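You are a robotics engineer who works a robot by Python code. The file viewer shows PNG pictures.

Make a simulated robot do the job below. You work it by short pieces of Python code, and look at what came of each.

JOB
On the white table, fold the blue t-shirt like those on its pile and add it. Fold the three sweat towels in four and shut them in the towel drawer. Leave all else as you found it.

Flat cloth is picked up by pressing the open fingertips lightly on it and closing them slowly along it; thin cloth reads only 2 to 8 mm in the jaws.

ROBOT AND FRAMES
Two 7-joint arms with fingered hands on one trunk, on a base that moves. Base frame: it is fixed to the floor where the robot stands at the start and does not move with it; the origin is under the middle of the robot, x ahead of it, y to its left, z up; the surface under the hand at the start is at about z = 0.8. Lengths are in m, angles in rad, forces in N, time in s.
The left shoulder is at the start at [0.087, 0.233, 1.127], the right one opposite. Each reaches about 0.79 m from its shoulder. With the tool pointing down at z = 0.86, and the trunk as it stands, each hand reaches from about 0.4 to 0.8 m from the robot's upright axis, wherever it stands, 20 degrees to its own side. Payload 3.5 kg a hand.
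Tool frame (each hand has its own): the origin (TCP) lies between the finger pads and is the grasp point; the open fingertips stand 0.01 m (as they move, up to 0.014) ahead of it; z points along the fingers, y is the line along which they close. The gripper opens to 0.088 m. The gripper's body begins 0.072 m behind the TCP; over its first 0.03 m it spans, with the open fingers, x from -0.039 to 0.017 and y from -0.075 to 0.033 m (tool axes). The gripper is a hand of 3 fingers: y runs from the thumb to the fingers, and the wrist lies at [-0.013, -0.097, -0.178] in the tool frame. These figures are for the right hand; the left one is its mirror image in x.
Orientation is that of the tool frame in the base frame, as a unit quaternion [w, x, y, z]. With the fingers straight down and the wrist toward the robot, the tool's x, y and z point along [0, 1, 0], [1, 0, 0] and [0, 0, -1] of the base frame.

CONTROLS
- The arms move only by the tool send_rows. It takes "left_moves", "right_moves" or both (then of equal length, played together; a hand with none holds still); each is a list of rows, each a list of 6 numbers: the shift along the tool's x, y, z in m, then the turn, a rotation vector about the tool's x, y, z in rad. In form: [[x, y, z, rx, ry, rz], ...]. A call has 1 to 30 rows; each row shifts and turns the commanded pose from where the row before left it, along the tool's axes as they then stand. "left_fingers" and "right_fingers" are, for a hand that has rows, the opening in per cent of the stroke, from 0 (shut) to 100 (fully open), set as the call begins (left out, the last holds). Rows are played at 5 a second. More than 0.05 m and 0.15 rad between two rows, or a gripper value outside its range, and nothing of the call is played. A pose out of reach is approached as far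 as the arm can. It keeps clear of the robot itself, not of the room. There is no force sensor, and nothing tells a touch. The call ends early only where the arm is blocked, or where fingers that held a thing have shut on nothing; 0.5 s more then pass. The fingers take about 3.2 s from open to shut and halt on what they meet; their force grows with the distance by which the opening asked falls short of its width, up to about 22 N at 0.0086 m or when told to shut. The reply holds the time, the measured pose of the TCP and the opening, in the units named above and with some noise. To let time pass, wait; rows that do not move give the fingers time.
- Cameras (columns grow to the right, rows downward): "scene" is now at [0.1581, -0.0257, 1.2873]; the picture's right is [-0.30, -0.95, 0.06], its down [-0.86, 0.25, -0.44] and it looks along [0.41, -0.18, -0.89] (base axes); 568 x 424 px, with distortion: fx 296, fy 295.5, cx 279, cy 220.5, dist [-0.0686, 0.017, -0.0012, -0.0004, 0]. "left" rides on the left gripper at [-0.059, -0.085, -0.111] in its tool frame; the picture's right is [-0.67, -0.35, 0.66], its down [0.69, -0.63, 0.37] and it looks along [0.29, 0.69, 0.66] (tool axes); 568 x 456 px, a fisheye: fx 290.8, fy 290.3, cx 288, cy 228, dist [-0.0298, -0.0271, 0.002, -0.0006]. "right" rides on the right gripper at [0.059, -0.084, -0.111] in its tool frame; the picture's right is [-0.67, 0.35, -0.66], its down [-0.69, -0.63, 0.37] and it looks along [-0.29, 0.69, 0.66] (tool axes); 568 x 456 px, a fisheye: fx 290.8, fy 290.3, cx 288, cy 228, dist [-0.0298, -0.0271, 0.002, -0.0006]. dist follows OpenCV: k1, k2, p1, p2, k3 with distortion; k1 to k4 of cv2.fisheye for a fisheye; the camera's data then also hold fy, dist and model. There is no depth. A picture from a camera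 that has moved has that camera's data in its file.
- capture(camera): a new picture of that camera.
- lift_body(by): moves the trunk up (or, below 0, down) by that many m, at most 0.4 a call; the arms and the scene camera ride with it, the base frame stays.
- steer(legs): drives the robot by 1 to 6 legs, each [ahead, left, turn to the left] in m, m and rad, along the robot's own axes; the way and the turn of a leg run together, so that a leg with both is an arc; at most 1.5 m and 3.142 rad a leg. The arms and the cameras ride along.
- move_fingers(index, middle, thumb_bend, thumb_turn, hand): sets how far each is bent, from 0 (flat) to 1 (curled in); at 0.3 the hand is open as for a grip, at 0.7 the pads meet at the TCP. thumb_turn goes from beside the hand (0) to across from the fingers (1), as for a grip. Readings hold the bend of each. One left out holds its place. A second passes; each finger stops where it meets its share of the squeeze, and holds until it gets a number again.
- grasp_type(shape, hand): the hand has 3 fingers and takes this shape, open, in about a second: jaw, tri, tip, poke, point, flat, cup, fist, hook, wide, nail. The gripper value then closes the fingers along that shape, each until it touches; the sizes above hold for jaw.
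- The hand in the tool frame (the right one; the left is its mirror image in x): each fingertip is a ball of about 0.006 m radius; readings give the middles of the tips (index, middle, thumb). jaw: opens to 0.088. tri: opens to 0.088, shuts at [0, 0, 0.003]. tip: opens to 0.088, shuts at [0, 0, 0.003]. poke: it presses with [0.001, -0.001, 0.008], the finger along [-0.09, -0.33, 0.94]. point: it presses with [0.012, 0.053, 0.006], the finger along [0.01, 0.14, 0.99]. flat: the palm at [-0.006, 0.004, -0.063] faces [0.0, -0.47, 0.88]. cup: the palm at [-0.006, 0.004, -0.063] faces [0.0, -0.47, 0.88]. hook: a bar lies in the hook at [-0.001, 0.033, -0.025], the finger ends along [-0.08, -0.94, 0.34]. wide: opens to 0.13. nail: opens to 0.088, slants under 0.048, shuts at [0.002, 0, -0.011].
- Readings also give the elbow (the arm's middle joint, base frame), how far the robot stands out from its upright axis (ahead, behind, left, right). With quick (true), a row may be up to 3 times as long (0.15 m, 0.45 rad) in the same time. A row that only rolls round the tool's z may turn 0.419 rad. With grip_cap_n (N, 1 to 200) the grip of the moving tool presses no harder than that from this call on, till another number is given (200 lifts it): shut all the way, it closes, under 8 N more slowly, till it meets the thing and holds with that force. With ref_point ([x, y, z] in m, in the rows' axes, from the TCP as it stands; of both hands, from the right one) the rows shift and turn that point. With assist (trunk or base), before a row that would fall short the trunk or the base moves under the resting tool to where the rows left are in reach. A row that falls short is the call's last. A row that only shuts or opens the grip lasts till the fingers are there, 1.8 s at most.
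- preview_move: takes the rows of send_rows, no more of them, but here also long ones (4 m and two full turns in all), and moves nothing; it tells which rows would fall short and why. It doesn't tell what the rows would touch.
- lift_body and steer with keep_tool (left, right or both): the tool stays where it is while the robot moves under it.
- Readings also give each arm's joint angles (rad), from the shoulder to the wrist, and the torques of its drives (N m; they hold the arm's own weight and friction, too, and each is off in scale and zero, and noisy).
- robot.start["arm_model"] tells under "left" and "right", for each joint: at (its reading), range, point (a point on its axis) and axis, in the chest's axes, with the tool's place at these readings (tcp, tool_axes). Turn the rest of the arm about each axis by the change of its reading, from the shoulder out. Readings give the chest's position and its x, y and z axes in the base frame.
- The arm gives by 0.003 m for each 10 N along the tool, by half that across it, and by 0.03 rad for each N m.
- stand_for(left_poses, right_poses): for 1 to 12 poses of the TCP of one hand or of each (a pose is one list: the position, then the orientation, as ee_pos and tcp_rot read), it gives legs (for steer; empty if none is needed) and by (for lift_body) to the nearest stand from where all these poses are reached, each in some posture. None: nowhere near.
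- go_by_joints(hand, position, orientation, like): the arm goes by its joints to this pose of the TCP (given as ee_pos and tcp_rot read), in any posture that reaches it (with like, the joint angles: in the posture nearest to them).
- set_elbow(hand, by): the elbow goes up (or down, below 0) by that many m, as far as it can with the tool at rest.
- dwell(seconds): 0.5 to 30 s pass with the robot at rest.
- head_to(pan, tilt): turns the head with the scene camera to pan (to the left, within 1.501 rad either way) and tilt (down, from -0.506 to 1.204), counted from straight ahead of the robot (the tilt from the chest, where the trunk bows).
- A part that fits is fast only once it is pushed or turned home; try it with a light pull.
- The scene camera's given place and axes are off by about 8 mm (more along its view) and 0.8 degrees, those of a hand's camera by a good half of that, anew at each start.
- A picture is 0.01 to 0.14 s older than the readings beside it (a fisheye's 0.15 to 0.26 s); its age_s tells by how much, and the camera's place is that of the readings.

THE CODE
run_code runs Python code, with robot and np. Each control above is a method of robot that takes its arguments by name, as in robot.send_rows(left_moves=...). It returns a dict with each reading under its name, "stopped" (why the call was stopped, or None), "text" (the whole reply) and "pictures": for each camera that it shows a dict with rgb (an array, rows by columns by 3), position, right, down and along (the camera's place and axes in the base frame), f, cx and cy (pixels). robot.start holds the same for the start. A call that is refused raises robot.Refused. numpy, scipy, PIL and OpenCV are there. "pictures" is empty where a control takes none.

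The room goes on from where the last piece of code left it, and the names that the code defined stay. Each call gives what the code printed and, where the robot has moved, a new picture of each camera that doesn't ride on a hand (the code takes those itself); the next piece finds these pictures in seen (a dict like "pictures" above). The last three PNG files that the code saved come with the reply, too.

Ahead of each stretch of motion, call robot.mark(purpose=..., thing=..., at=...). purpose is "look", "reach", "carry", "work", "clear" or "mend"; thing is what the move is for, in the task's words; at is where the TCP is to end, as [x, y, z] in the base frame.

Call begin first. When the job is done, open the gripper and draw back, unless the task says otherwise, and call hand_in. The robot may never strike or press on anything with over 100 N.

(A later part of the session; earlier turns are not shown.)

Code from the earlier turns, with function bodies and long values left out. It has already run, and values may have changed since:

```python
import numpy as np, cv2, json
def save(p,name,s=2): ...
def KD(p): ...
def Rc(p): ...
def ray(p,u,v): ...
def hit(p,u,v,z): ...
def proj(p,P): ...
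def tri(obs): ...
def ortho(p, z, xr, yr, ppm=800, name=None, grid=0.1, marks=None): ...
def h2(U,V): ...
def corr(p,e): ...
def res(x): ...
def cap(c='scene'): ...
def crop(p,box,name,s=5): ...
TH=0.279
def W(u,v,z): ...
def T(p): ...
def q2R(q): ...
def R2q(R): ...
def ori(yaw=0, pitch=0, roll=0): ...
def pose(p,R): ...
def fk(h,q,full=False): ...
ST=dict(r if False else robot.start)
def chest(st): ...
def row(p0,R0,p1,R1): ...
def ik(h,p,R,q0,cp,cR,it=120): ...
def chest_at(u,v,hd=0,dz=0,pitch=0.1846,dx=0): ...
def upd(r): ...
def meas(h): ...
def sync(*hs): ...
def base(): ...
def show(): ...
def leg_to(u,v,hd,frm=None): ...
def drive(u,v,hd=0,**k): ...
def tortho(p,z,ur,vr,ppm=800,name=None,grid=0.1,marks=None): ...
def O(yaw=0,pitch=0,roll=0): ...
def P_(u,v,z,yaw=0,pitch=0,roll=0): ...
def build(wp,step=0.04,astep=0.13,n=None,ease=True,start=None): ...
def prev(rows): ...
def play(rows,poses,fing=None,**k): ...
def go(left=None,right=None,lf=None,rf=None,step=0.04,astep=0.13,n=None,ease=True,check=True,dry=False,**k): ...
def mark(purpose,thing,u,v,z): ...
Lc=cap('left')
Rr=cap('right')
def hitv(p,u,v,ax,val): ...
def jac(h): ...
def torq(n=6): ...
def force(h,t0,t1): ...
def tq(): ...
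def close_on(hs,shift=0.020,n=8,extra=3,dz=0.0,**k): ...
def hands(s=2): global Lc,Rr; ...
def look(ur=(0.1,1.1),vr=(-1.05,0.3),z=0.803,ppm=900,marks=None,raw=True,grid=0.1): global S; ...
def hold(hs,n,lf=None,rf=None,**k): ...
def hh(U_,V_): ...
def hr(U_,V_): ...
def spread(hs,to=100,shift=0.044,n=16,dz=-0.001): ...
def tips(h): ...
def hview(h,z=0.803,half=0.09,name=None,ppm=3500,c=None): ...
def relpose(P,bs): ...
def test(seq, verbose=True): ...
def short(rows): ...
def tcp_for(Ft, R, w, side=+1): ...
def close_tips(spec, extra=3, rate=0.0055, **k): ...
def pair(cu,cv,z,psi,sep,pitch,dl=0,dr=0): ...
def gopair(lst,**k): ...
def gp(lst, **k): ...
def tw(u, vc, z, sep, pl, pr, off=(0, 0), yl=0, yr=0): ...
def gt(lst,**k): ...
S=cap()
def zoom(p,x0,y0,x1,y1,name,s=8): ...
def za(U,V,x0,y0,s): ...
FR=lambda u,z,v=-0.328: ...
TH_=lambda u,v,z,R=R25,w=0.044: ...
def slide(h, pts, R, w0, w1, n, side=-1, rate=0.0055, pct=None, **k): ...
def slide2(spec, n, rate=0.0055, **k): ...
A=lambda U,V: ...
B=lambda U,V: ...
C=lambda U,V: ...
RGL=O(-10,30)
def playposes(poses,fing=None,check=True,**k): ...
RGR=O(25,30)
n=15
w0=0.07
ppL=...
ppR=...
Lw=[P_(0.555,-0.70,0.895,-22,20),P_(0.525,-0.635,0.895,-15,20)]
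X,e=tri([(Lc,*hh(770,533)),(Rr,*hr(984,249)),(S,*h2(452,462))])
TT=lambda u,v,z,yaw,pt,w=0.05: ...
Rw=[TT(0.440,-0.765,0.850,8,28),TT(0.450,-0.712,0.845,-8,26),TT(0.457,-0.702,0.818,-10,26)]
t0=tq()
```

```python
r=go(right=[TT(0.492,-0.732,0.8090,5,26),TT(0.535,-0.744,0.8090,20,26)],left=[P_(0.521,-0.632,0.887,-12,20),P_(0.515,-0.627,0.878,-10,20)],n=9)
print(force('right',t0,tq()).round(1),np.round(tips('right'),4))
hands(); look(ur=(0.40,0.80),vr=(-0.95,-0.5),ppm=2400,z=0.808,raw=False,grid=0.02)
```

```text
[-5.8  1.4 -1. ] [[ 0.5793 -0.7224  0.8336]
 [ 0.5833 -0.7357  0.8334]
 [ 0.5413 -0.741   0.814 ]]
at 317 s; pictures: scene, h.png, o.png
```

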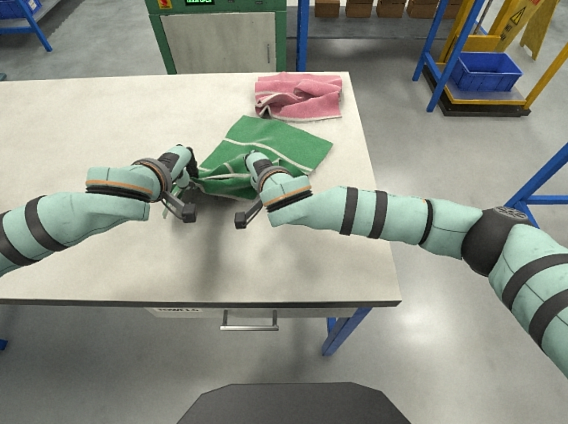

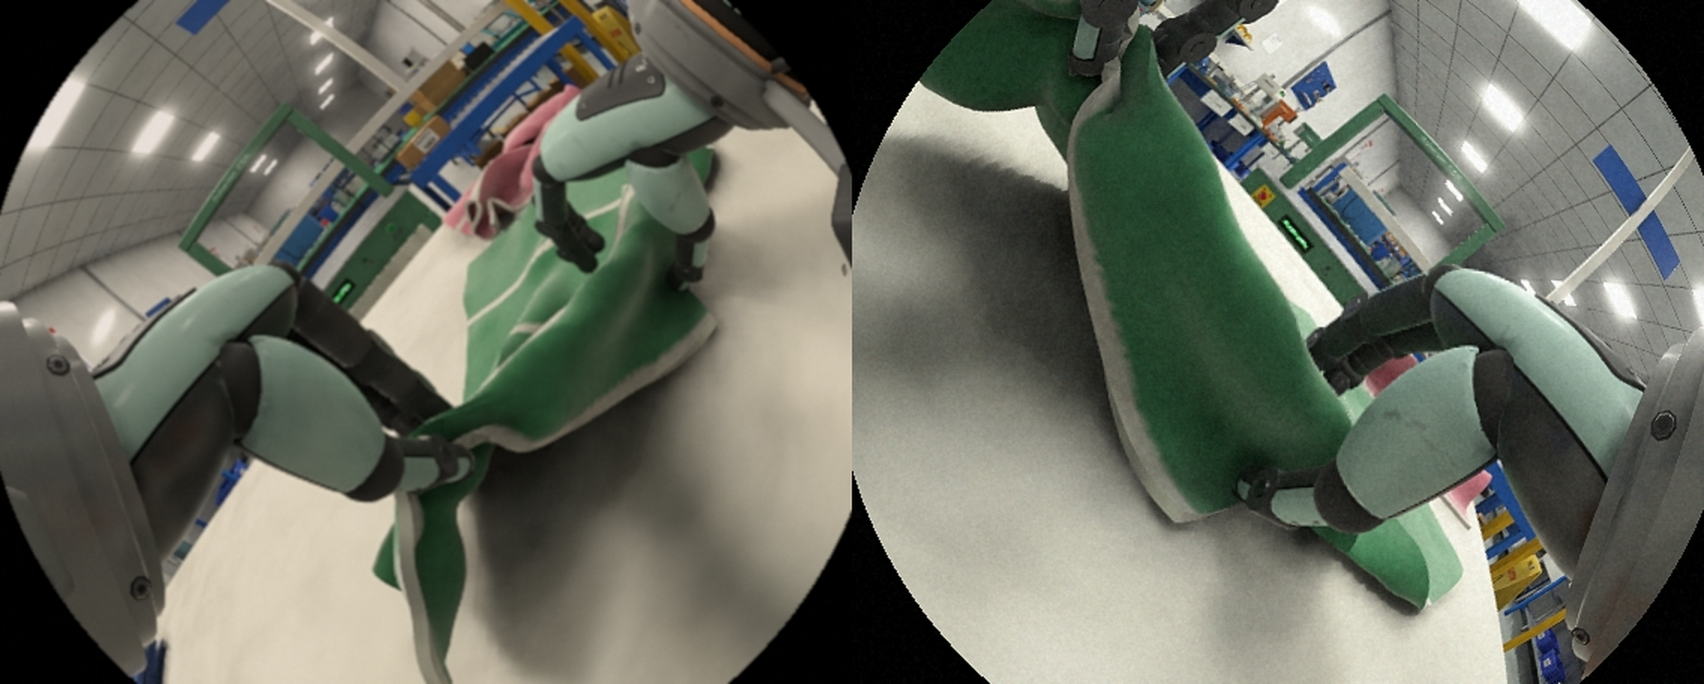

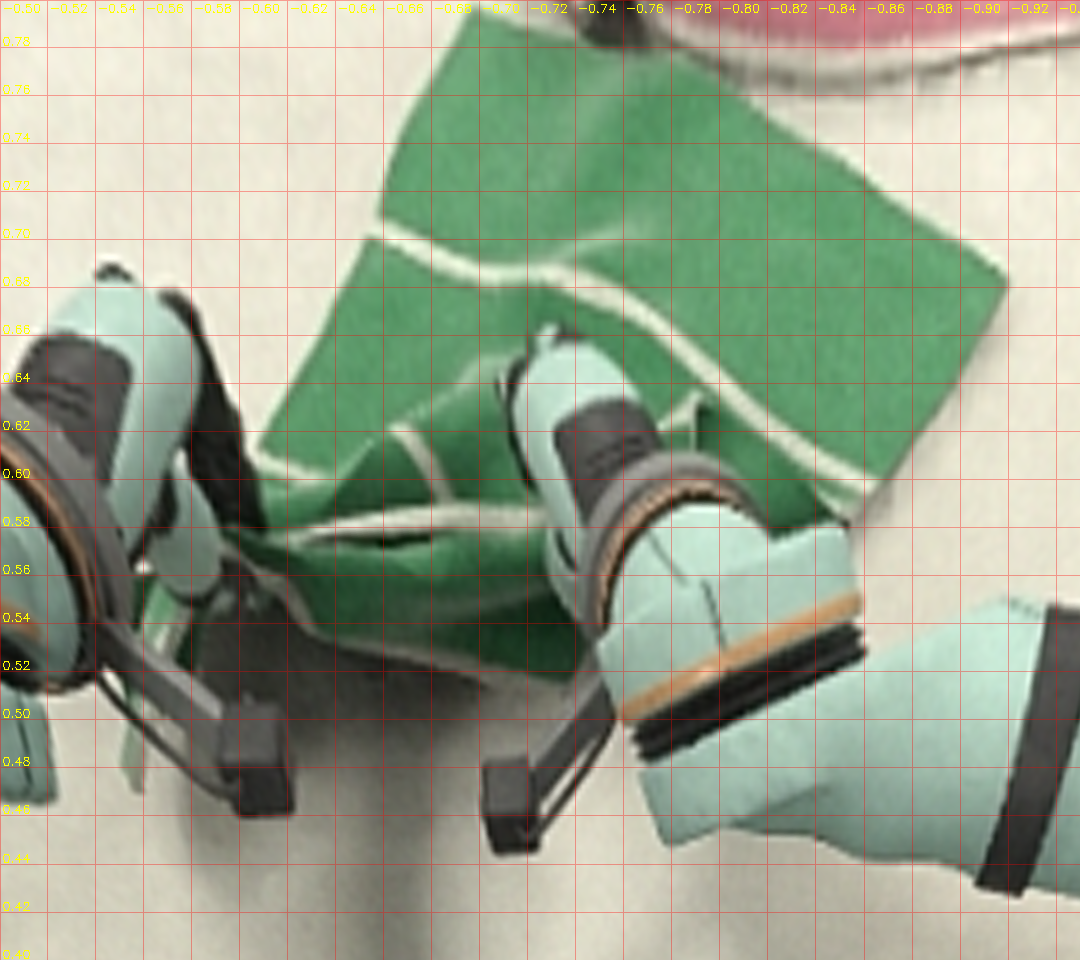

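```python
r=slide('right',[(0.535,-0.744,0.8090),(0.520,-0.742,0.8088)],O(20,26),0.05,0.086,7)
print(force('right',t0,tq()).round(1),np.round(tips('right'),4))
mark('mend','green towel',0.46,-0.71,0.83)
r=drive(-0.128,-0.79,0)
show(); print(np.round(tips('right'),4))
hands(); look(ur=(0.32,0.80),vr=(-0.95,-0.5),ppm=2400,z=0.808,raw=False,grid=0.02)
```

```text
[-6.2  1.  -0.2] [[ 0.5968 -0.7085  0.8496]
 [ 0.6046 -0.7207  0.8523]
 [ 0.5158 -0.7426  0.81  ]]
t 320.6 base [-0.127 -0.787] -0.002 chest [-0.098 -0.786  1.115] pitch 0.183
  left [ 0.4169 -0.612   0.8776] cmd [ 0.4169 -0.612   0.8776] w 0.0 z [ 0.34 -0.07 -0.94] y [ 0.92 -0.17  0.34] elb [ 0.12 -0.32  1.  ] q [ 0.83  1.05 -0.81  2.15  0.68 -1.31  1.5 ]
  right [ 0.4595 -0.714   0.8325] cmd [ 0.4595 -0.714   0.8325] w 0.0809 z [ 0.41  0.14 -0.9 ] y [0.85 0.3  0.44] elb [ 0.22 -1.06  0.97] q [ 1.19  0.4  -1.2   1.58  0.38 -1.27  1.67]
[[ 0.4978 -0.6949  0.8494]
 [ 0.5054 -0.7073  0.8515]
 [ 0.4182 -0.7291  0.8096]]
at 321 s; pictures: scene, h.png, o.png
```

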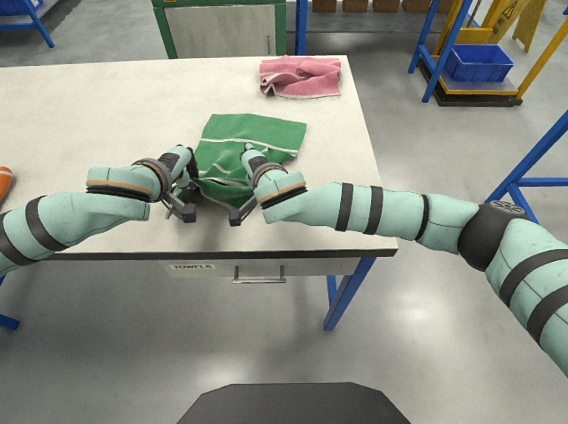

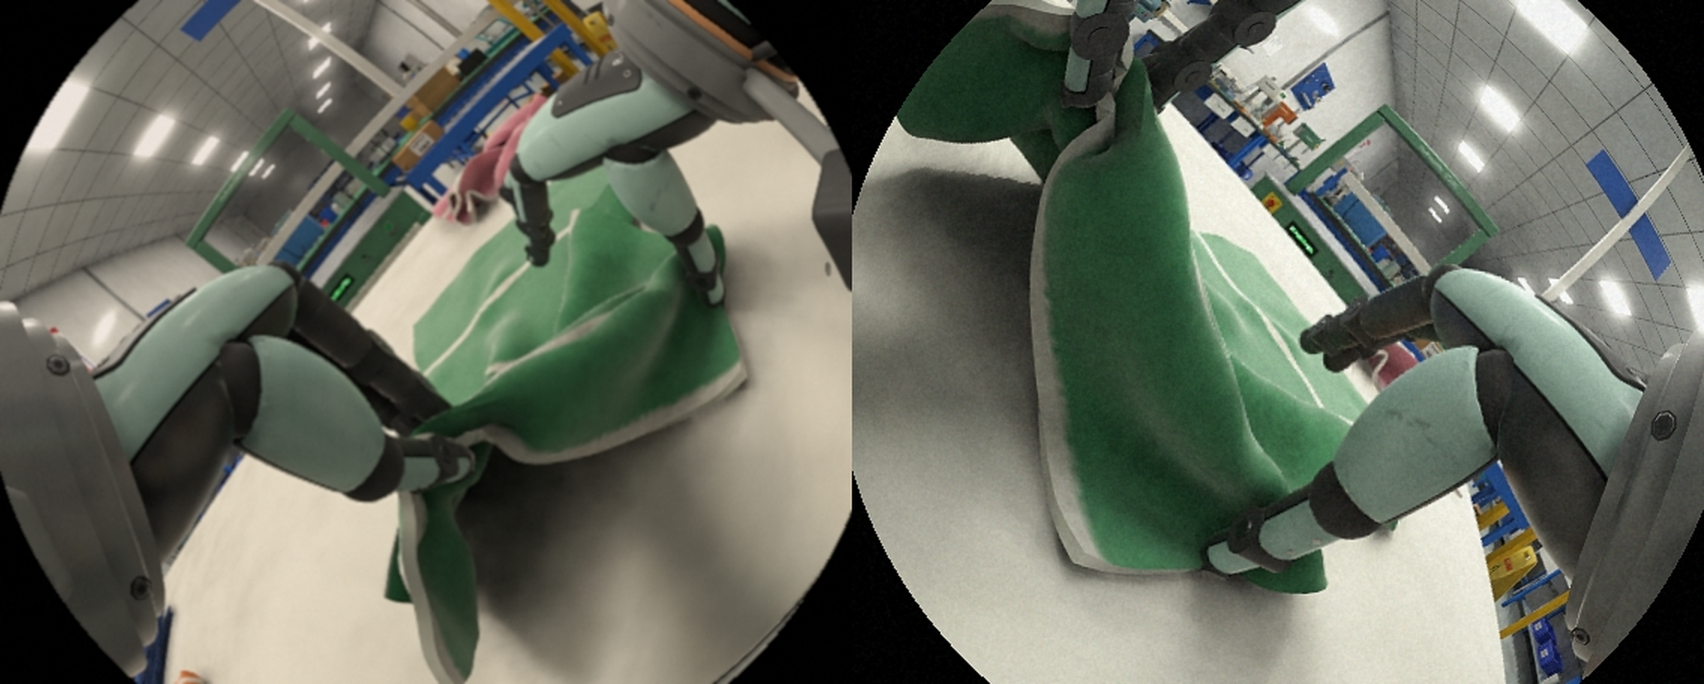

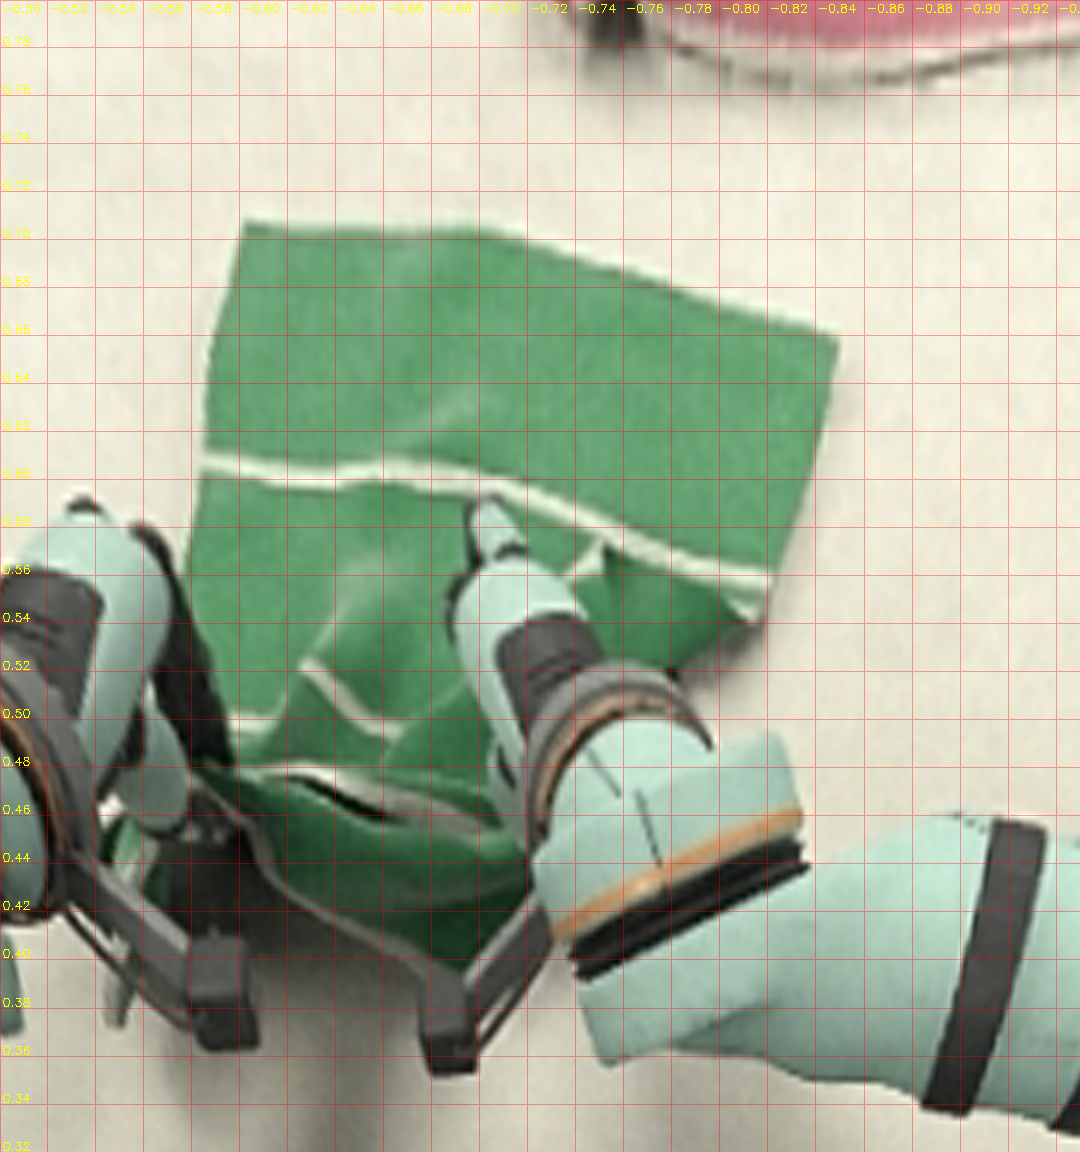

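```python
def curve3(pa,A_,pb,B_):
    # points of polyline A_ (picture pa) matched along their rays with polyline B_ (picture pb)
    B_=np.array(B_,float); t=np.linspace(0,len(B_)-1,200); Bd=np.c_[np.interp(t,range(len(B_)),B_[:,0]),np.interp(t,range(len(B_)),B_[:,1])]
    out=[]
    for a in A_:
        res=[tri([(pa,*a),(pb,*b)]) for b in Bd]; i=int(np.argmin([x[1][0] for x in res])); out.append(np.r_[T(res[i][0]),res[i][1][0],t[i]])
    return np.array(out)
A_=[hr(*p) for p in [(1075,560),(1050,500),(1038,420),(1034,330),(1036,240),(1048,180)]]
B_=[hh(*p) for p in [(746,378),(715,398),(660,423),(600,447),(550,461),(520,458),(490,440)]]
print(curve3(Rr,A_,Lc,B_).round(4))
X,e=tri([(Lc,*hh(745,375)),(Rr,*hr(1078,560))]); print(T(X).round(4),np.round(e,4))
print(T(np.array(Rr['position'])),T(np.array(Lc['position'])))
crop(S,(150,130,290,230),'a.png',8)
```

```text
[[ 0.3812 -0.7051  0.8033  0.0006  0.    ]
 [ 0.3661 -0.6929  0.8315  0.      0.2111]
 [ 0.3756 -0.6789  0.8301  0.      1.2965]
 [ 0.3855 -0.6612  0.833   0.      2.2312]
 [ 0.3915 -0.6428  0.8416  0.      3.196 ]
 [ 0.3968 -0.6297  0.8496  0.      4.191 ]]
[ 0.3814 -0.7055  0.8045] [0.0009 0.0009]
[ 0.3224 -0.6989  0.8935] [ 0.29   -0.6518  0.9543]
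at 321 s; pictures: a.png
```

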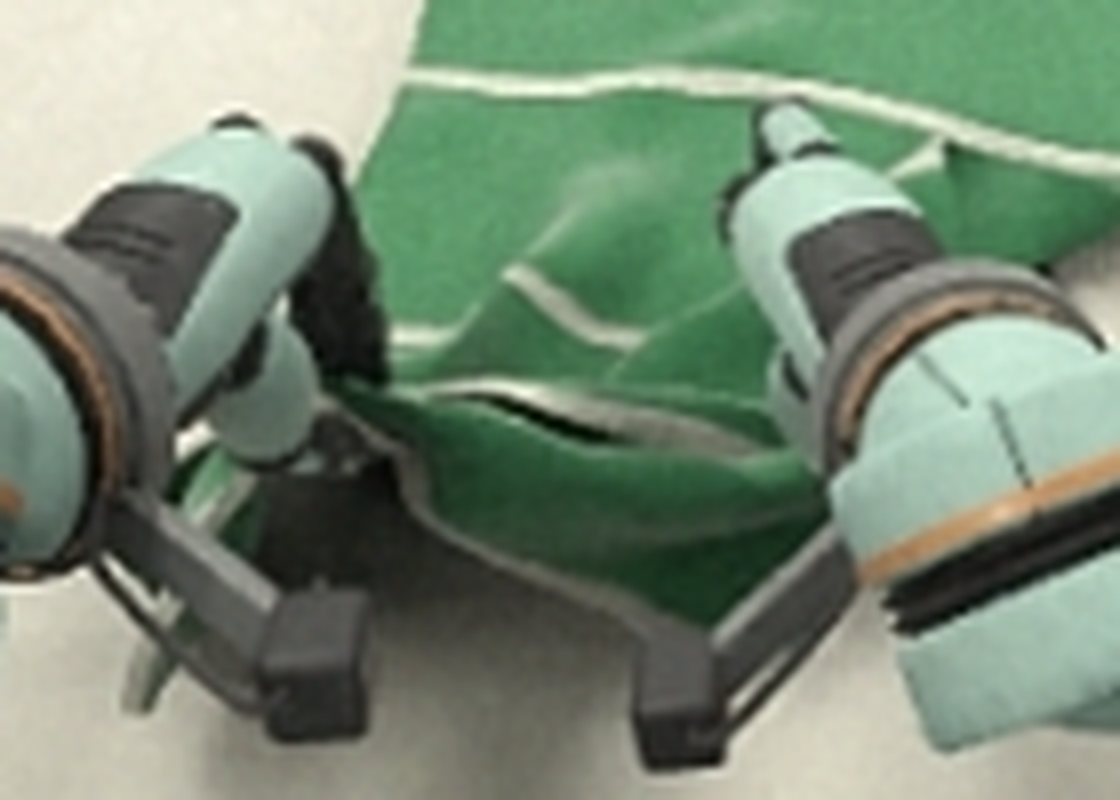

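```python
sg=1 if T(O(0,45,20)[:,0])[2]>0 else -1; print(sg)
RG=O(0,45,20*sg); print(T(RG[:,0]).round(2),T(RG[:,1]).round(2),T(RG[:,2]).round(2))
mark('reach','green towel',0.415,-0.69,0.825)
Rw=[tcp_for((0.415,-0.732,0.832),O(18,28,2*sg),0.07,-1),tcp_for((0.372,-0.712,0.835),O(8,38,12*sg),0.055,-1),tcp_for((0.364,-0.675,0.812),RG,0.05,-1),tcp_for((0.385,-0.670,0.8085),RG,0.05,-1),tcp_for((0.403,-0.672,0.8085),RG,0.05,-1)]
if go(right=Rw,step=0.02,dry=True):
    r=go(right=Rw,step=0.02,rf=57)
    show(); print(np.round(tips('right'),4)); hands()
```

```text
1
[-0.24  0.94  0.24] [ 0.71 -0.    0.71] [ 0.66  0.34 -0.66]
11 every row is in reach
t 323.2 base [-0.127 -0.787] -0.002 chest [-0.098 -0.786  1.115] pitch 0.183
  left [ 0.4166 -0.612   0.8779] cmd [ 0.4169 -0.612   0.8776] w 0.0 z [ 0.34 -0.07 -0.94] y [ 0.92 -0.17  0.34] elb [ 0.12 -0.32  1.  ] q [ 0.83  1.05 -0.81  2.15  0.68 -1.31  1.5 ]
  right [ 0.4227 -0.673   0.8329] cmd [ 0.4229 -0.673   0.8324] w 0.0514 z [ 0.66  0.35 -0.66] y [0.71 0.   0.71] elb [ 0.17 -1.03  0.91] q [ 0.98  0.23 -1.23  1.56 -0.28 -1.35  2.17]
[[ 0.4466 -0.6666  0.8534]
 [ 0.4486 -0.6805  0.8513]
 [ 0.4025 -0.6716  0.8086]]
at 323 s; pictures: scene, h.png
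```

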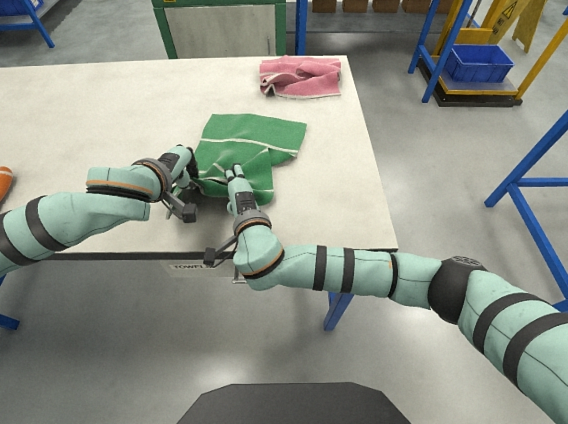

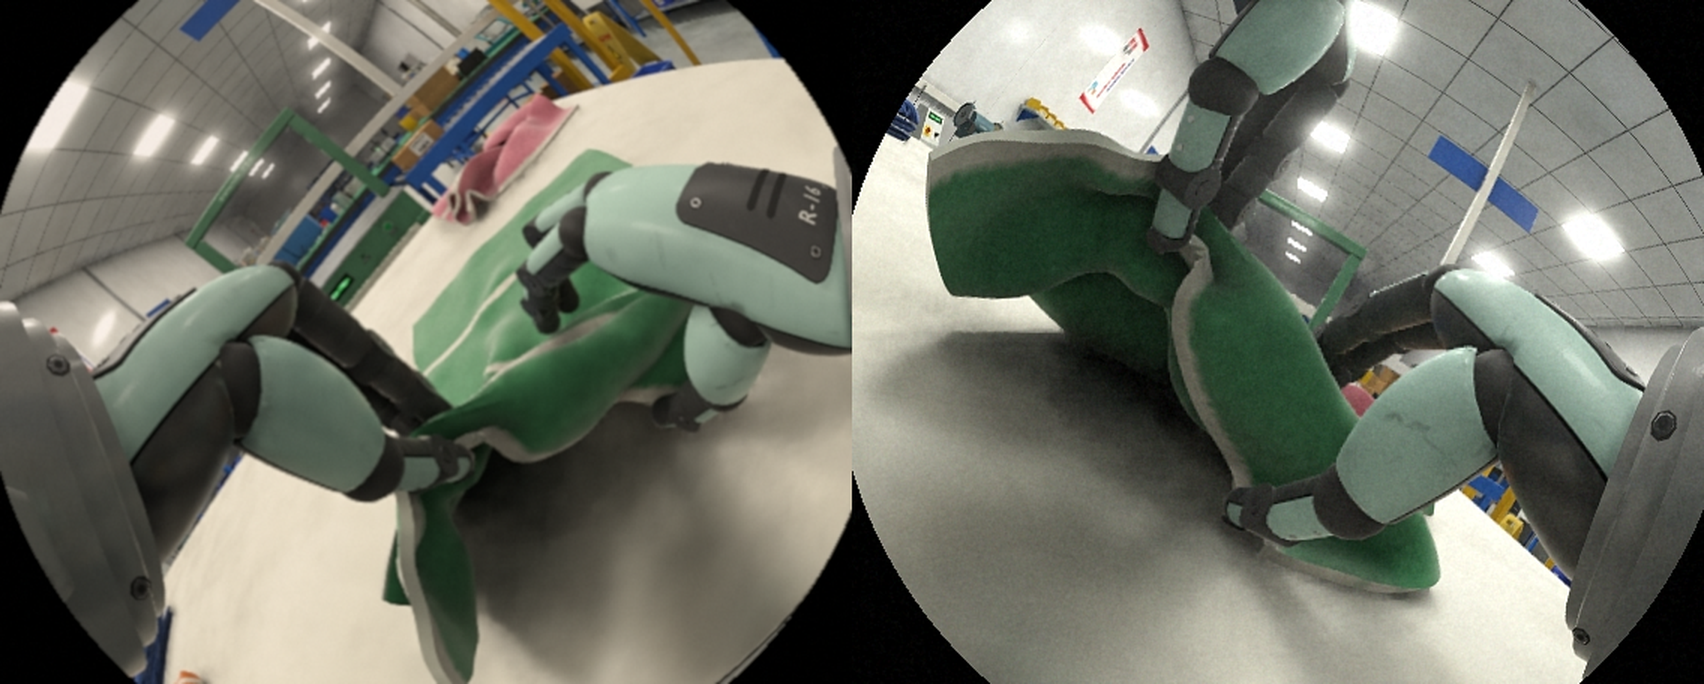

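```python
mark('mend','green towel',0.40,-0.74,1.19)
Lw=[P_(0.418,-0.612,0.89,-10,20),P_(0.425,-0.625,0.98,-5,16),P_(0.425,-0.68,1.10,5,10),P_(0.41,-0.73,1.19,15,5)]
Rw=[tcp_for((0.365,-0.685,0.822),RG,0.05,-1),P_(0.37,-0.77,0.89,0,35,28),P_(0.37,-0.87,0.97,-10,15,45),P_(0.36,-0.90,1.04,-20,0,65)]
if go(left=Lw,right=Rw,step=0.03,dry=True):
    r=go(left=Lw,right=Rw,step=0.03,rf=70)
    show(); hands(); S=cap(); save(S,'s.png')
```

```text
15 every row is in reach
t 327.3 base [-0.127 -0.786] -0.002 chest [-0.098 -0.788  1.114] pitch 0.184
  left [ 0.4084 -0.7306  1.19  ] cmd [ 0.41 -0.73  1.19] w 0.0 z [ 0.09  0.03 -1.  ] y [0.96 0.26 0.09] elb [ 0.22 -0.49  1.26] q [ 2.07  0.78 -1.07  1.63  2.14 -2.39  2.34]
  right [ 0.3591 -0.8999  1.0395] cmd [ 0.36 -0.9   1.04] w 0.0637 z [ 0.31  0.85 -0.42] y [ 0.94 -0.34  0.  ] elb [ 0.1  -1.28  1.03] q [ 0.78  1.19 -0.49  2.44  0.87 -1.12  2.52]
at 328 s; pictures: scene, h.png, s.png
```

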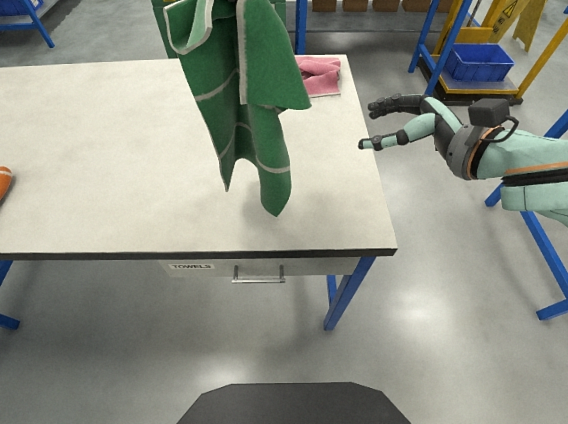

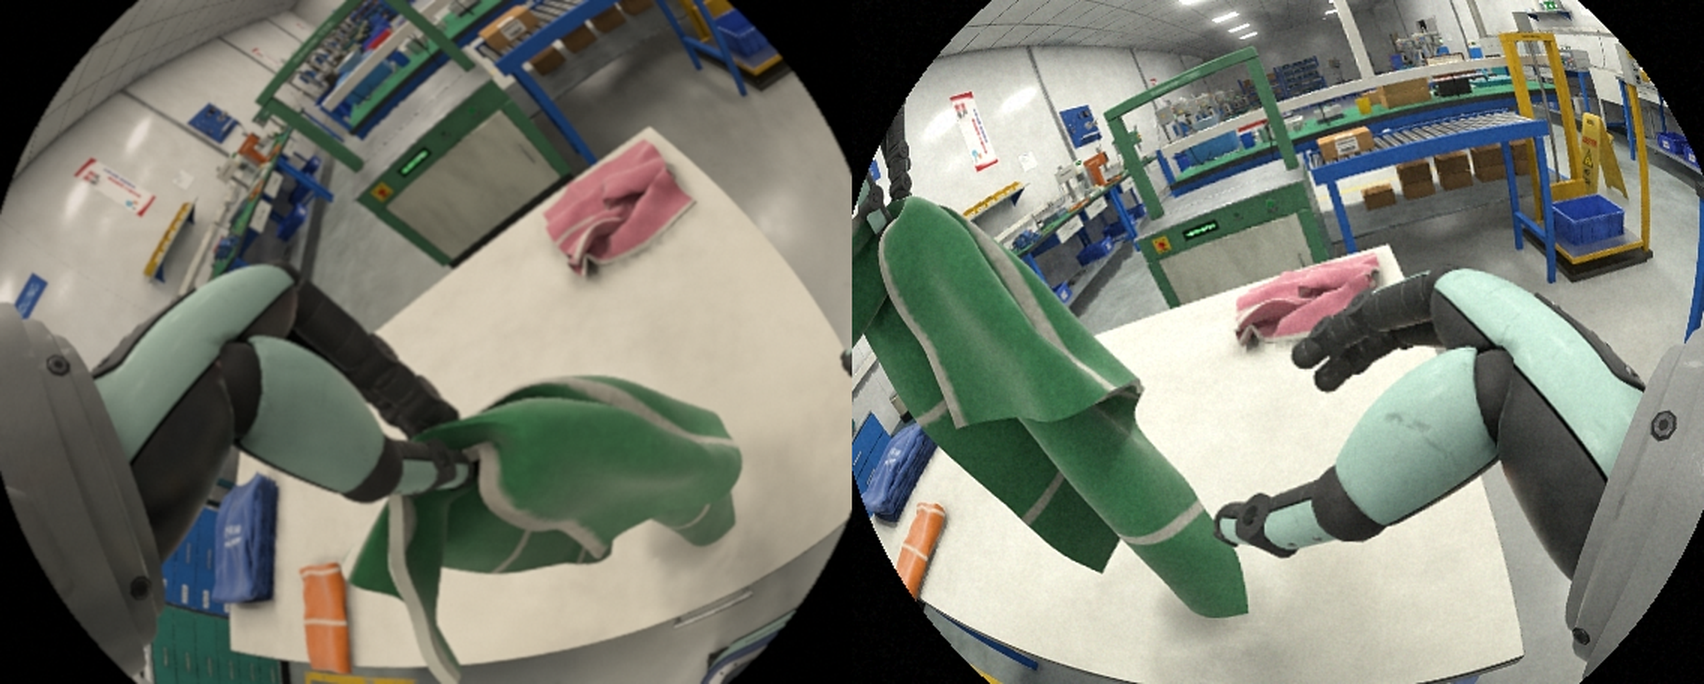

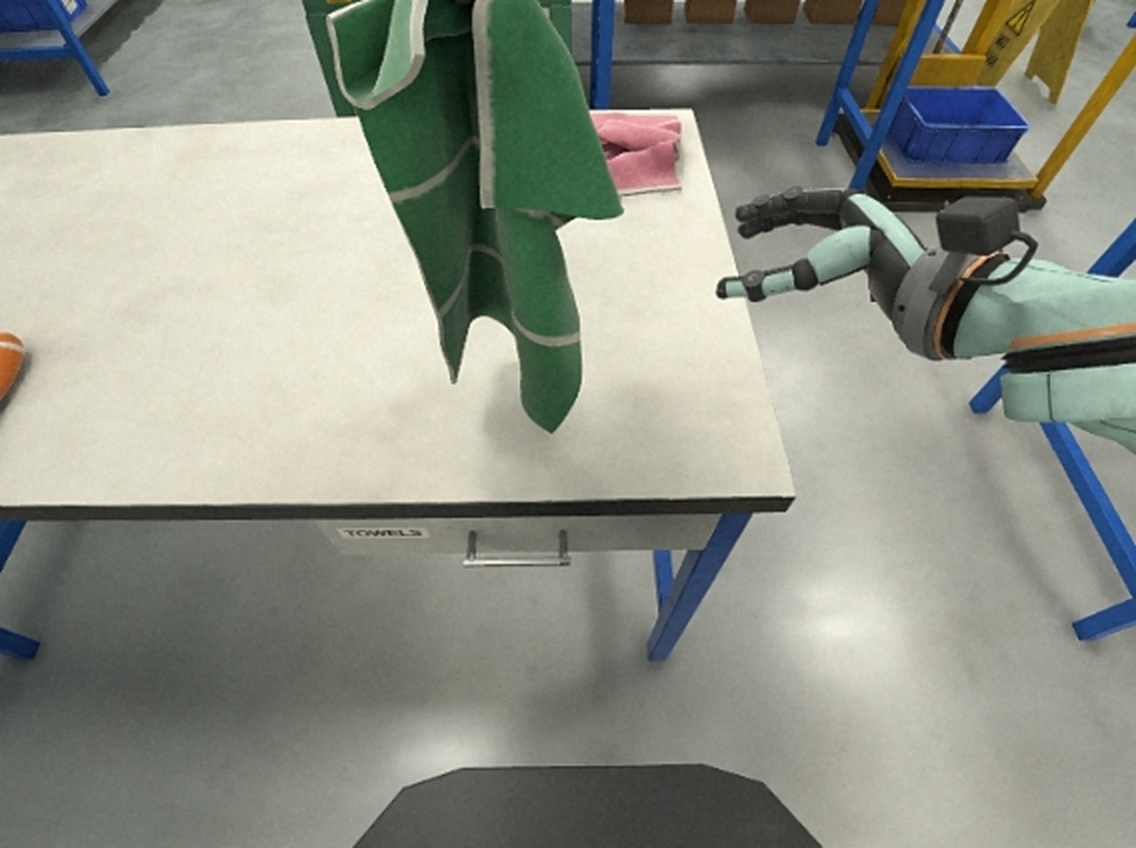

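```python
for n,a,b,c in [('corner',(484,207),(959,427),(603,557)),('wingtip',(621,212),(1098,402),(738,470))]:
    X,e=tri([(S,*h2(*a)),(Rr,*hr(*b)),(Lc,*hh(*c))]); print(n,T(X).round(4),np.round(e,4))
hemS=[h2(*p) for p in [(484,207),(483,160),(479,100),(474,40),(478,5)]]
hemR=[hr(*p) for p in [(959,427),(938,375),(915,325),(890,285),(880,245),(895,212)]]
print(curve3(S,hemS,Rr,hemR).round(4))
sideS=[h2(*p) for p in [(500,208),(530,210),(570,216),(600,219),(621,212)]]
sideR=[hr(*p) for p in [(959,427),(1000,419),(1030,418),(1060,418),(1100,402),(1140,385)]]
print(curve3(S,sideS,Rr,sideR).round(4))
crop(Rr,(0,120,220,320),'a.png',5); crop(Lc,(280,240,510,400),'b.png',5)
```

```text
corner [ 0.3648 -0.7336  1.0718] [0.0009 0.0013 0.0008]
wingtip [ 0.3802 -0.8192  1.0548] [0.0035 0.001  0.0038]
[[ 0.3637 -0.7345  1.0734  0.0002  0.0754]
 [ 0.372  -0.7365  1.1     0.0001  1.0302]
 [ 0.376  -0.7379  1.1337  0.0001  2.2362]
 [ 0.3766 -0.7389  1.1643  0.0001  3.4925]
 [ 0.3829 -0.7423  1.1782  0.      4.3216]]
[[ 0.5277 -0.7265  0.9581  0.      4.8744]
 [ 0.4765 -0.7573  0.991   0.      4.6482]
 [ 0.3703 -0.7885  1.0604  0.      2.1859]
 [ 0.3646 -0.8076  1.0619  0.      2.8643]
 [ 0.3351 -0.817   1.0878  0.      1.005 ]]
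at 328 s; pictures: a.png, b.png
```

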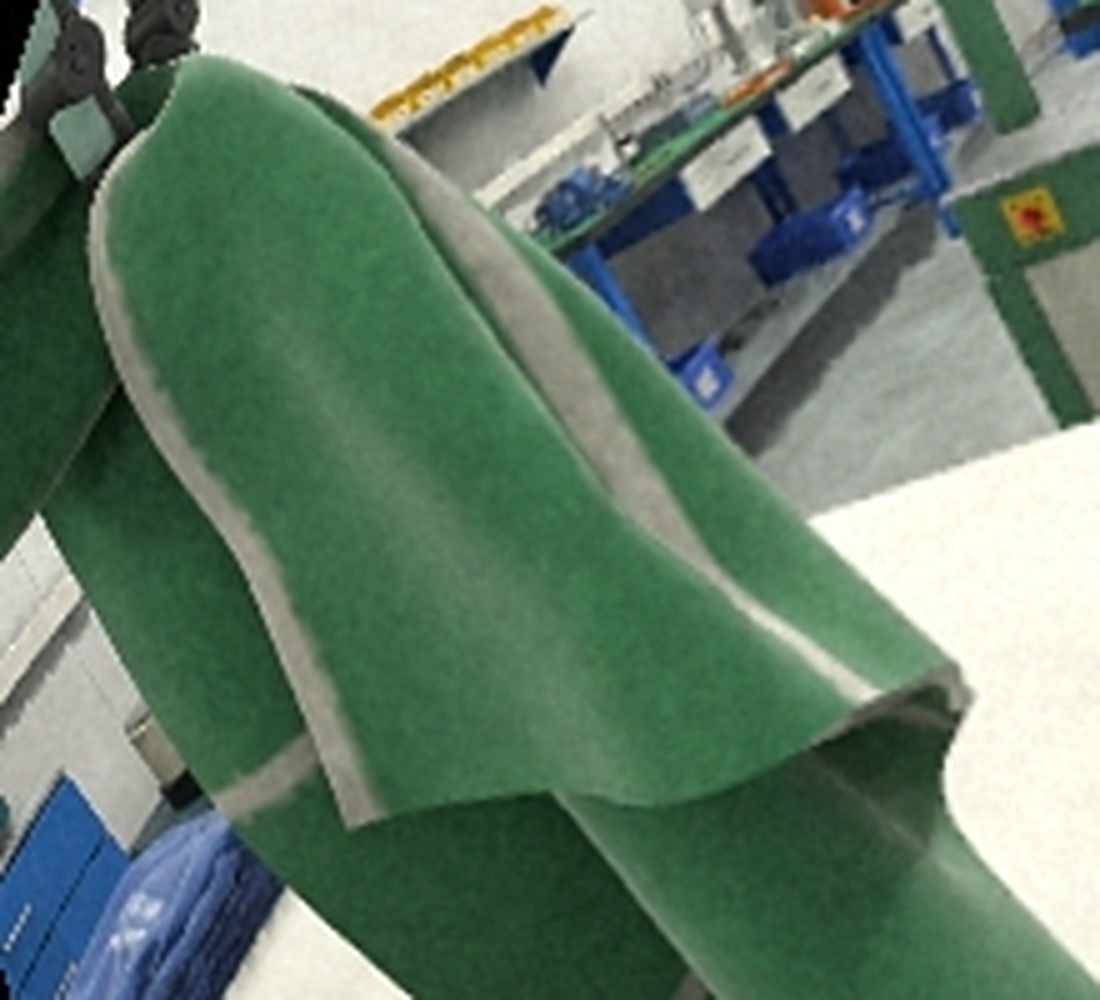

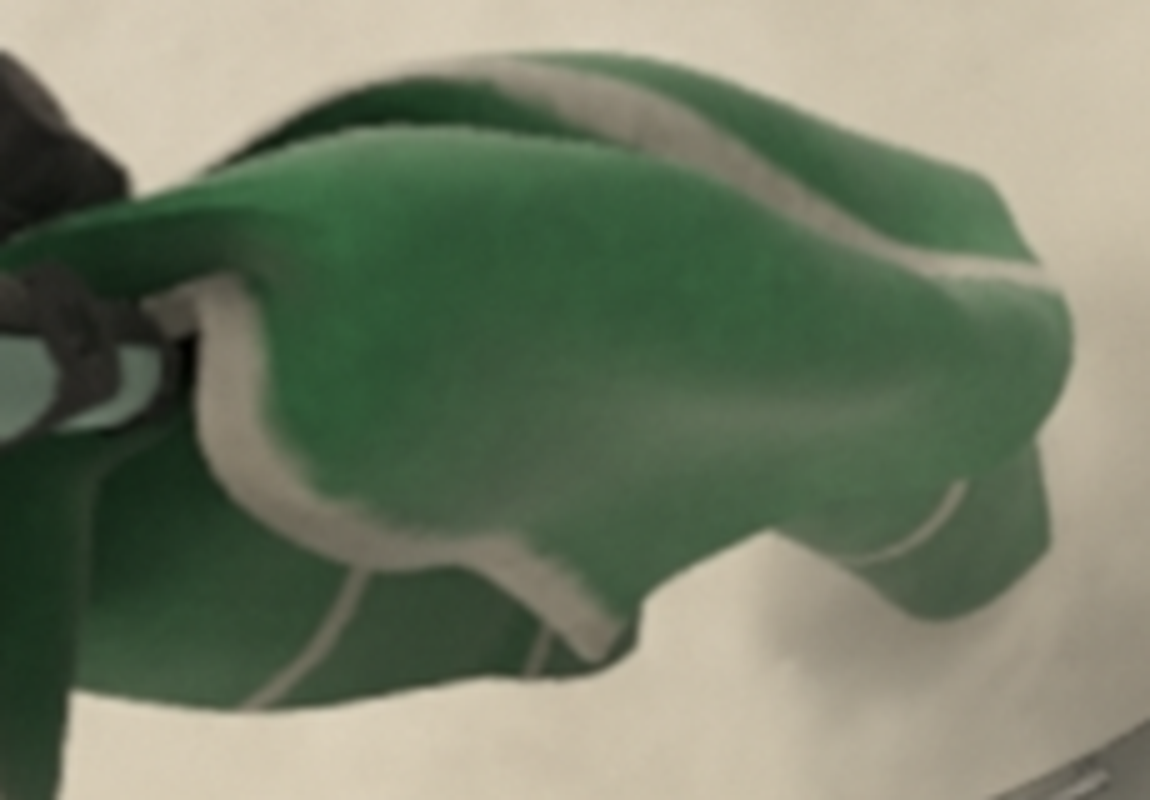

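```python
am=robot.start['arm_model']
try:
    print([j['range'] for j in am['left']['joints']]); print([j['range'] for j in am['right']['joints']])
except Exception as e: print({k:(v if k!='joints' else '') for k,v in am['left'].items()})
bs=(T(base()[0])[0],T(base()[0])[1],np.degrees(base()[1]-TH))
for v in (-0.80,-0.73,-0.65):
  for yaw,pt,rl in [(45,5,0),(60,5,0),(75,5,0),(60,-20,0),(75,-20,0),(60,0,-25),(75,0,-25),(90,0,-30)]:
    print(v,yaw,pt,rl,short([(bs,P_(0.43,v,1.17,yaw,pt,rl),P_(0.36,-1.05,1.04,-20,0,65))])[:110])
```

```text
{'at': [1.76191, 0.71576, -0.89378, 1.70885, 1.90119, -2.24135, 2.0272], 'range': [[-1.15192, 2.96706], [-0.40143, 2.56563], [-2.56563, 2.56563], [0.03491, 2.51327], [-2.86234, 2.86234], [-2.86234, 2.86234], [-3.00197, 3.00197]], 'point': [[0.0363, 0.1742, 0.0005], [0.0558, 0.2346, 0.0232], [0.1369, 0.2648, 0.0492], [0.3315, 0.3099, 0.1224], [0.3637, 0.232, 0.1682], [0.376, 0.0536, 0.2444], [0.4166, 0.0535, 0.2074]], 'axis': [[0.0007, -0.9557, -0.2945], [-0.193, -0.2891, 0.9377], [-0.8974, -0.3346, -0.2878], [0.399, -0.3366, -0.8529], [-0.0632, 0.9179, -0.3918], [-0.893, 0.3814, -0.2389], [-0.7396, 0.0013, 0.673]], 'slides': [False, False, False, False, False, False, False], 'tcp': [0.5042, 0.0406, 0.0877], 'tool_axes': [[0.0002, 1.0, -0.0016], [0.9826, 0.0001, 0.1857], [0.1857, -0.0017, -0.9826]]}
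-0.8 45 5 0 every row is in reach
-0.8 60 5 0 every row is in reach
-0.8 75 5 0 left hand would fall short: row 1 (row 1: joint 5, 7 at its end (1 is at the shoulder); short by 0.008 m 
-0.8 60 -20 0 every row is in reach
-0.8 75 -20 0 left hand would fall short: row 1 (row 1: joint 5, 7 at its end (1 is at the shoulder); short by 0.005 m 
-0.8 60 0 -25 every row is in reach
-0.8 75 0 -25 every row is in reach
-0.8 90 0 -30 left hand would fall short: row 1 (row 1: joint 7 at its end (1 is at the shoulder); short by 0.009 m and
-0.73 45 5 0 every row is in reach
-0.73 60 5 0 every row is in reach
-0.73 75 5 0 every row is in reach
-0.73 60 -20 0 every row is in reach
-0.73 75 -20 0 every row is in reach
-0.73 60 0 -25 every row is in reach
-0.73 75 0 -25 every row is in reach
-0.73 90 0 -30 every row is in reach
-0.65 45 5 0 every row is in reach
-0.65 60 5 0 every row is in reach
-0.65 75 5 0 every row is in reach
-0.65 60 -20 0 every row is in reach
-0.65 75 -20 0 every row is in reach
-0.65 60 0 -25 every row is in reach
-0.65 75 0 -25 every row is in reach
-0.65 90 0 -30 left hand would fall short: row 1 (row 1: joint 3, 7 at its end (1 is at the shoulder); short by 0.003 m
at 332 s; pictures: scene
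```

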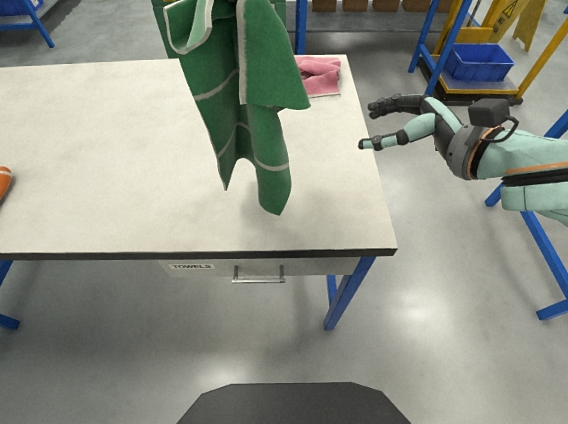

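```python
mark('reach','green towel',0.46,-0.80,1.06)
Lw=[P_(0.445,-0.745,1.18,45,5),P_(0.48,-0.755,1.17,72,5)]
Rw=[P_(0.36,-0.87,1.05,-52,0,75),P_(0.37,-0.815,1.07,-80,0,82)]
ok=go(left=Lw,right=Rw,step=0.03,dry=True)
ok2=test([(bs,Lw[0],Rw[0]),(bs,Lw[1],Rw[1]),(bs,Lw[1],P_(0.48,-0.795,1.07,-80,0,82))])
if ok and ok2:
    r=go(left=Lw,right=Rw,step=0.03,rf=62)
    r=upd(robot.dwell(seconds=0.5))
    show(); hands(); S=cap(); save(S,'s.png')
```

```text
11 left hand would fall short: row 11 (row 11: the arm would meet the robot's body; short by 0.004 m and 0.035 rad; no clear posture reaches the last pose from here; it does with the base 0.1 m ahead and 0.0 to the left; it does with the tool turned by [-0.017, -0.524, -0.052] rad about the base axes; with assist the robot looks for a place from which the rows are in reach)
left hand would fall short: row 2, 3 (row 2: the arm is stretched; short by 0.005 m and 0.052 rad; no clear posture reaches the last pose from here; it does with the base 0.1 m ahead and 0.0 to the left; it does with the tool turned by [-0.017, -0.524, -0.052] rad about the base axes; with assist the robot looks for a place from which the rows are in reach)
at 332 s; pictures: scene
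```

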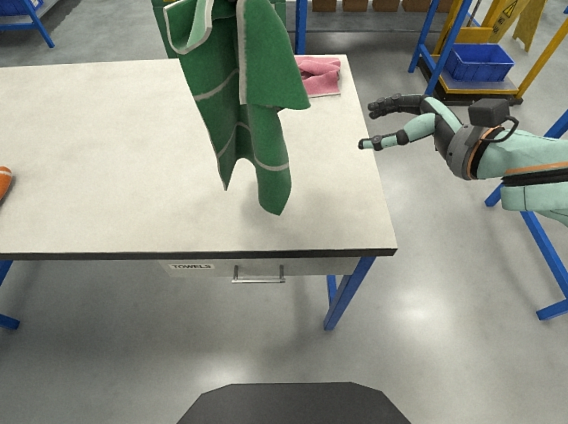

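```python
for (ul,vl_,yl),(yr,rl) in [((0.45,-0.735,70),(-78,80)),((0.44,-0.73,70),(-75,80)),((0.44,-0.73,65),(-70,75))]:
    Lw=[P_((0.41+ul)/2,-0.733,1.18,43,5),P_(ul,vl_,1.17,yl,5)]
    Rw=[P_(0.345,-0.86,1.05,-50,0,73),P_(ul-0.105,vl_-0.06,1.07,yr,0,rl)]
    ok=go(left=Lw,right=Rw,step=0.03,dry=True)
    ok2=test([(bs,Lw[0],Rw[0]),(bs,Lw[1],Rw[1]),(bs,Lw[1],P_(ul,vl_-0.04,1.07,yr,0,rl))])
    if ok and ok2:
        r=go(left=Lw,right=Rw,step=0.03,rf=62)
        show(); hands(); S=cap(); save(S,'s.png'); break
```

```text
11 right hand would fall short: row 3, 4, 5, 6, 7, 8, 9, 10, 11 (row 3: joint 4 at its end (1 is at the shoulder); short by 0.007 m and 0.087 rad; another posture of the arm reaches the last pose; with assist the robot looks for a place from which the rows are in reach)
right hand would fall short: row 1, 2, 3 (row 1: joint 4 at its end (1 is at the shoulder); short by 0.027 m and 0.332 rad; another posture of the arm reaches the last pose; with assist the robot looks for a place from which the rows are in reach)
10 right hand would fall short: row 3, 4, 5, 6, 7, 8, 9, 10 (row 3: joint 4 at its end (1 is at the shoulder); short by 0.007 m and 0.087 rad; another posture of the arm reaches the last pose; with assist the robot looks for a place from which the rows are in reach)
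right hand would fall short: row 1, 2, 3 (row 1: joint 4 at its end (1 is at the shoulder); short by 0.027 m and 0.332 rad; another posture of the arm reaches the last pose; with assist the robot looks for a place from which the rows are in reach)
10 right hand would fall short: row 3, 4, 5, 6, 7, 8, 9, 10 (row 3: joint 4 at its end (1 is at the shoulder); short by 0.003 m and 0.035 rad; another posture of the arm reaches the last pose; with assist the robot looks for a place from which the rows are in reach)
right hand would fall short: row 1, 2, 3 (row 1: joint 4 at its end (1 is at the shoulder); short by 0.027 m and 0.332 rad; another posture of the arm reaches the last pose; with assist the robot looks for a place from which the rows are in reach)
at 332 s; pictures: scene
```

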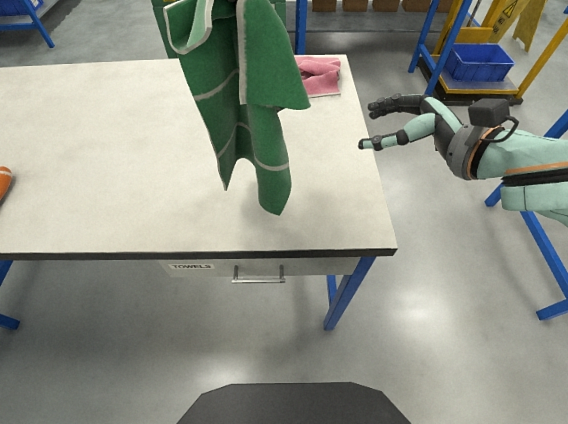

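```python
for (ul,vl_,zl) in [(0.45,-0.73,1.17),(0.46,-0.68,1.17),(0.47,-0.64,1.17),(0.46,-0.68,1.12)]:
  for yr,rl in [(-75,80),(-70,60),(-60,60),(-60,80),(-50,70)]:
    zz=T(O(yr,0,rl)[:,2]); g=np.array((ul,vl_-0.04,zl-0.10)); pre=g-0.07*zz
    Lp=P_(ul,vl_,zl,72,5)
    print((ul,vl_,zl),yr,rl,short([(bs,Lp,P_(*pre,yr,0,rl)),(bs,Lp,P_(*g,yr,0,rl))])[:200])
```

```text
(0.45, -0.73, 1.17) -75 80 every row is in reach
(0.45, -0.73, 1.17) -70 60 every row is in reach
(0.45, -0.73, 1.17) -60 60 every row is in reach
(0.45, -0.73, 1.17) -60 80 every row is in reach
(0.45, -0.73, 1.17) -50 70 every row is in reach
(0.46, -0.68, 1.17) -75 80 right hand would fall short: row 2 (row 2: the arm would meet the robot's body; short by 0.059 m and 0.01
(0.46, -0.68, 1.17) -70 60 right hand would fall short: row 1 (row 1: the arm would meet the robot's body; short by 0.004 m and 0.01
(0.46, -0.68, 1.17) -60 60 every row is in reach
(0.46, -0.68, 1.17) -60 80 every row is in reach
(0.46, -0.68, 1.17) -50 70 every row is in reach
(0.47, -0.64, 1.17) -75 80 right hand would fall short: row 1, 2 (row 1: the arm would meet the robot's body; short by 0.018 m and 0
(0.47, -0.64, 1.17) -70 60 right hand would fall short: row 1, 2 (row 1: the arm would meet the robot's body; short by 0.017 m and 0
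(0.47, -0.64, 1.17) -60 60 every row is in reach
(0.47, -0.64, 1.17) -60 80 every row is in reach
(0.47, -0.64, 1.17) -50 70 every row is in reach
(0.46, -0.68, 1.12) -75 80 right hand would fall short: row 1, 2 (row 1: the arm would meet the robot's body; short by 0.005 m and 0
(0.46, -0.68, 1.12) -70 60 every row is in reach
(0.46, -0.68, 1.12) -60 60 every row is in reach
(0.46, -0.68, 1.12) -60 80 every row is in reach
(0.46, -0.68, 1.12) -50 70 every row is in reach
at 332 s; pictures: scene
```

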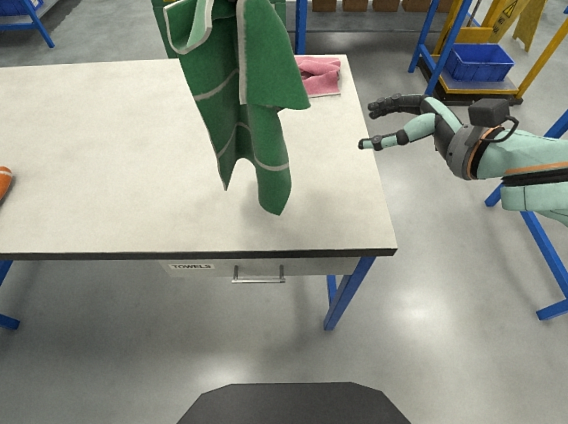

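```python
Lw=[P_(0.44,-0.73,1.178,55,5),P_(0.45,-0.73,1.175,72,5)]
Rw=[P_(0.372,-0.845,1.05,-45,0,72),P_(0.375,-0.79,1.06,-72,0,80)]
if go(left=Lw,right=Rw,step=0.03,dry=True):
    r=go(left=Lw,right=Rw,step=0.03,rf=62)
    show(); hands(); S=cap(); save(S,'s.png')
```

```text
12 every row is in reach
t 335.2 base [-0.127 -0.786] -0.002 chest [-0.098 -0.787  1.116] pitch 0.183
  left [ 0.4485 -0.7296  1.1756] cmd [ 0.45  -0.73   1.175] w 0.0 z [ 0.03  0.08 -1.  ] y [0.31 0.95 0.09] elb [ 0.19 -0.64  1.32] q [ 2.47  0.35 -2.    0.85  2.82 -2.45  2.89]
  right [ 0.3747 -0.7906  1.0597] cmd [ 0.375 -0.79   1.06 ] w 0.0566 z [ 0.94  0.31 -0.17] y [ 0.31 -0.95 -0.01] elb [ 0.13 -0.95  0.88] q [ 0.83 -0.07 -0.76  2.06 -0.17 -2.28  3.01]
at 336 s; pictures: scene, h.png, s.png
```

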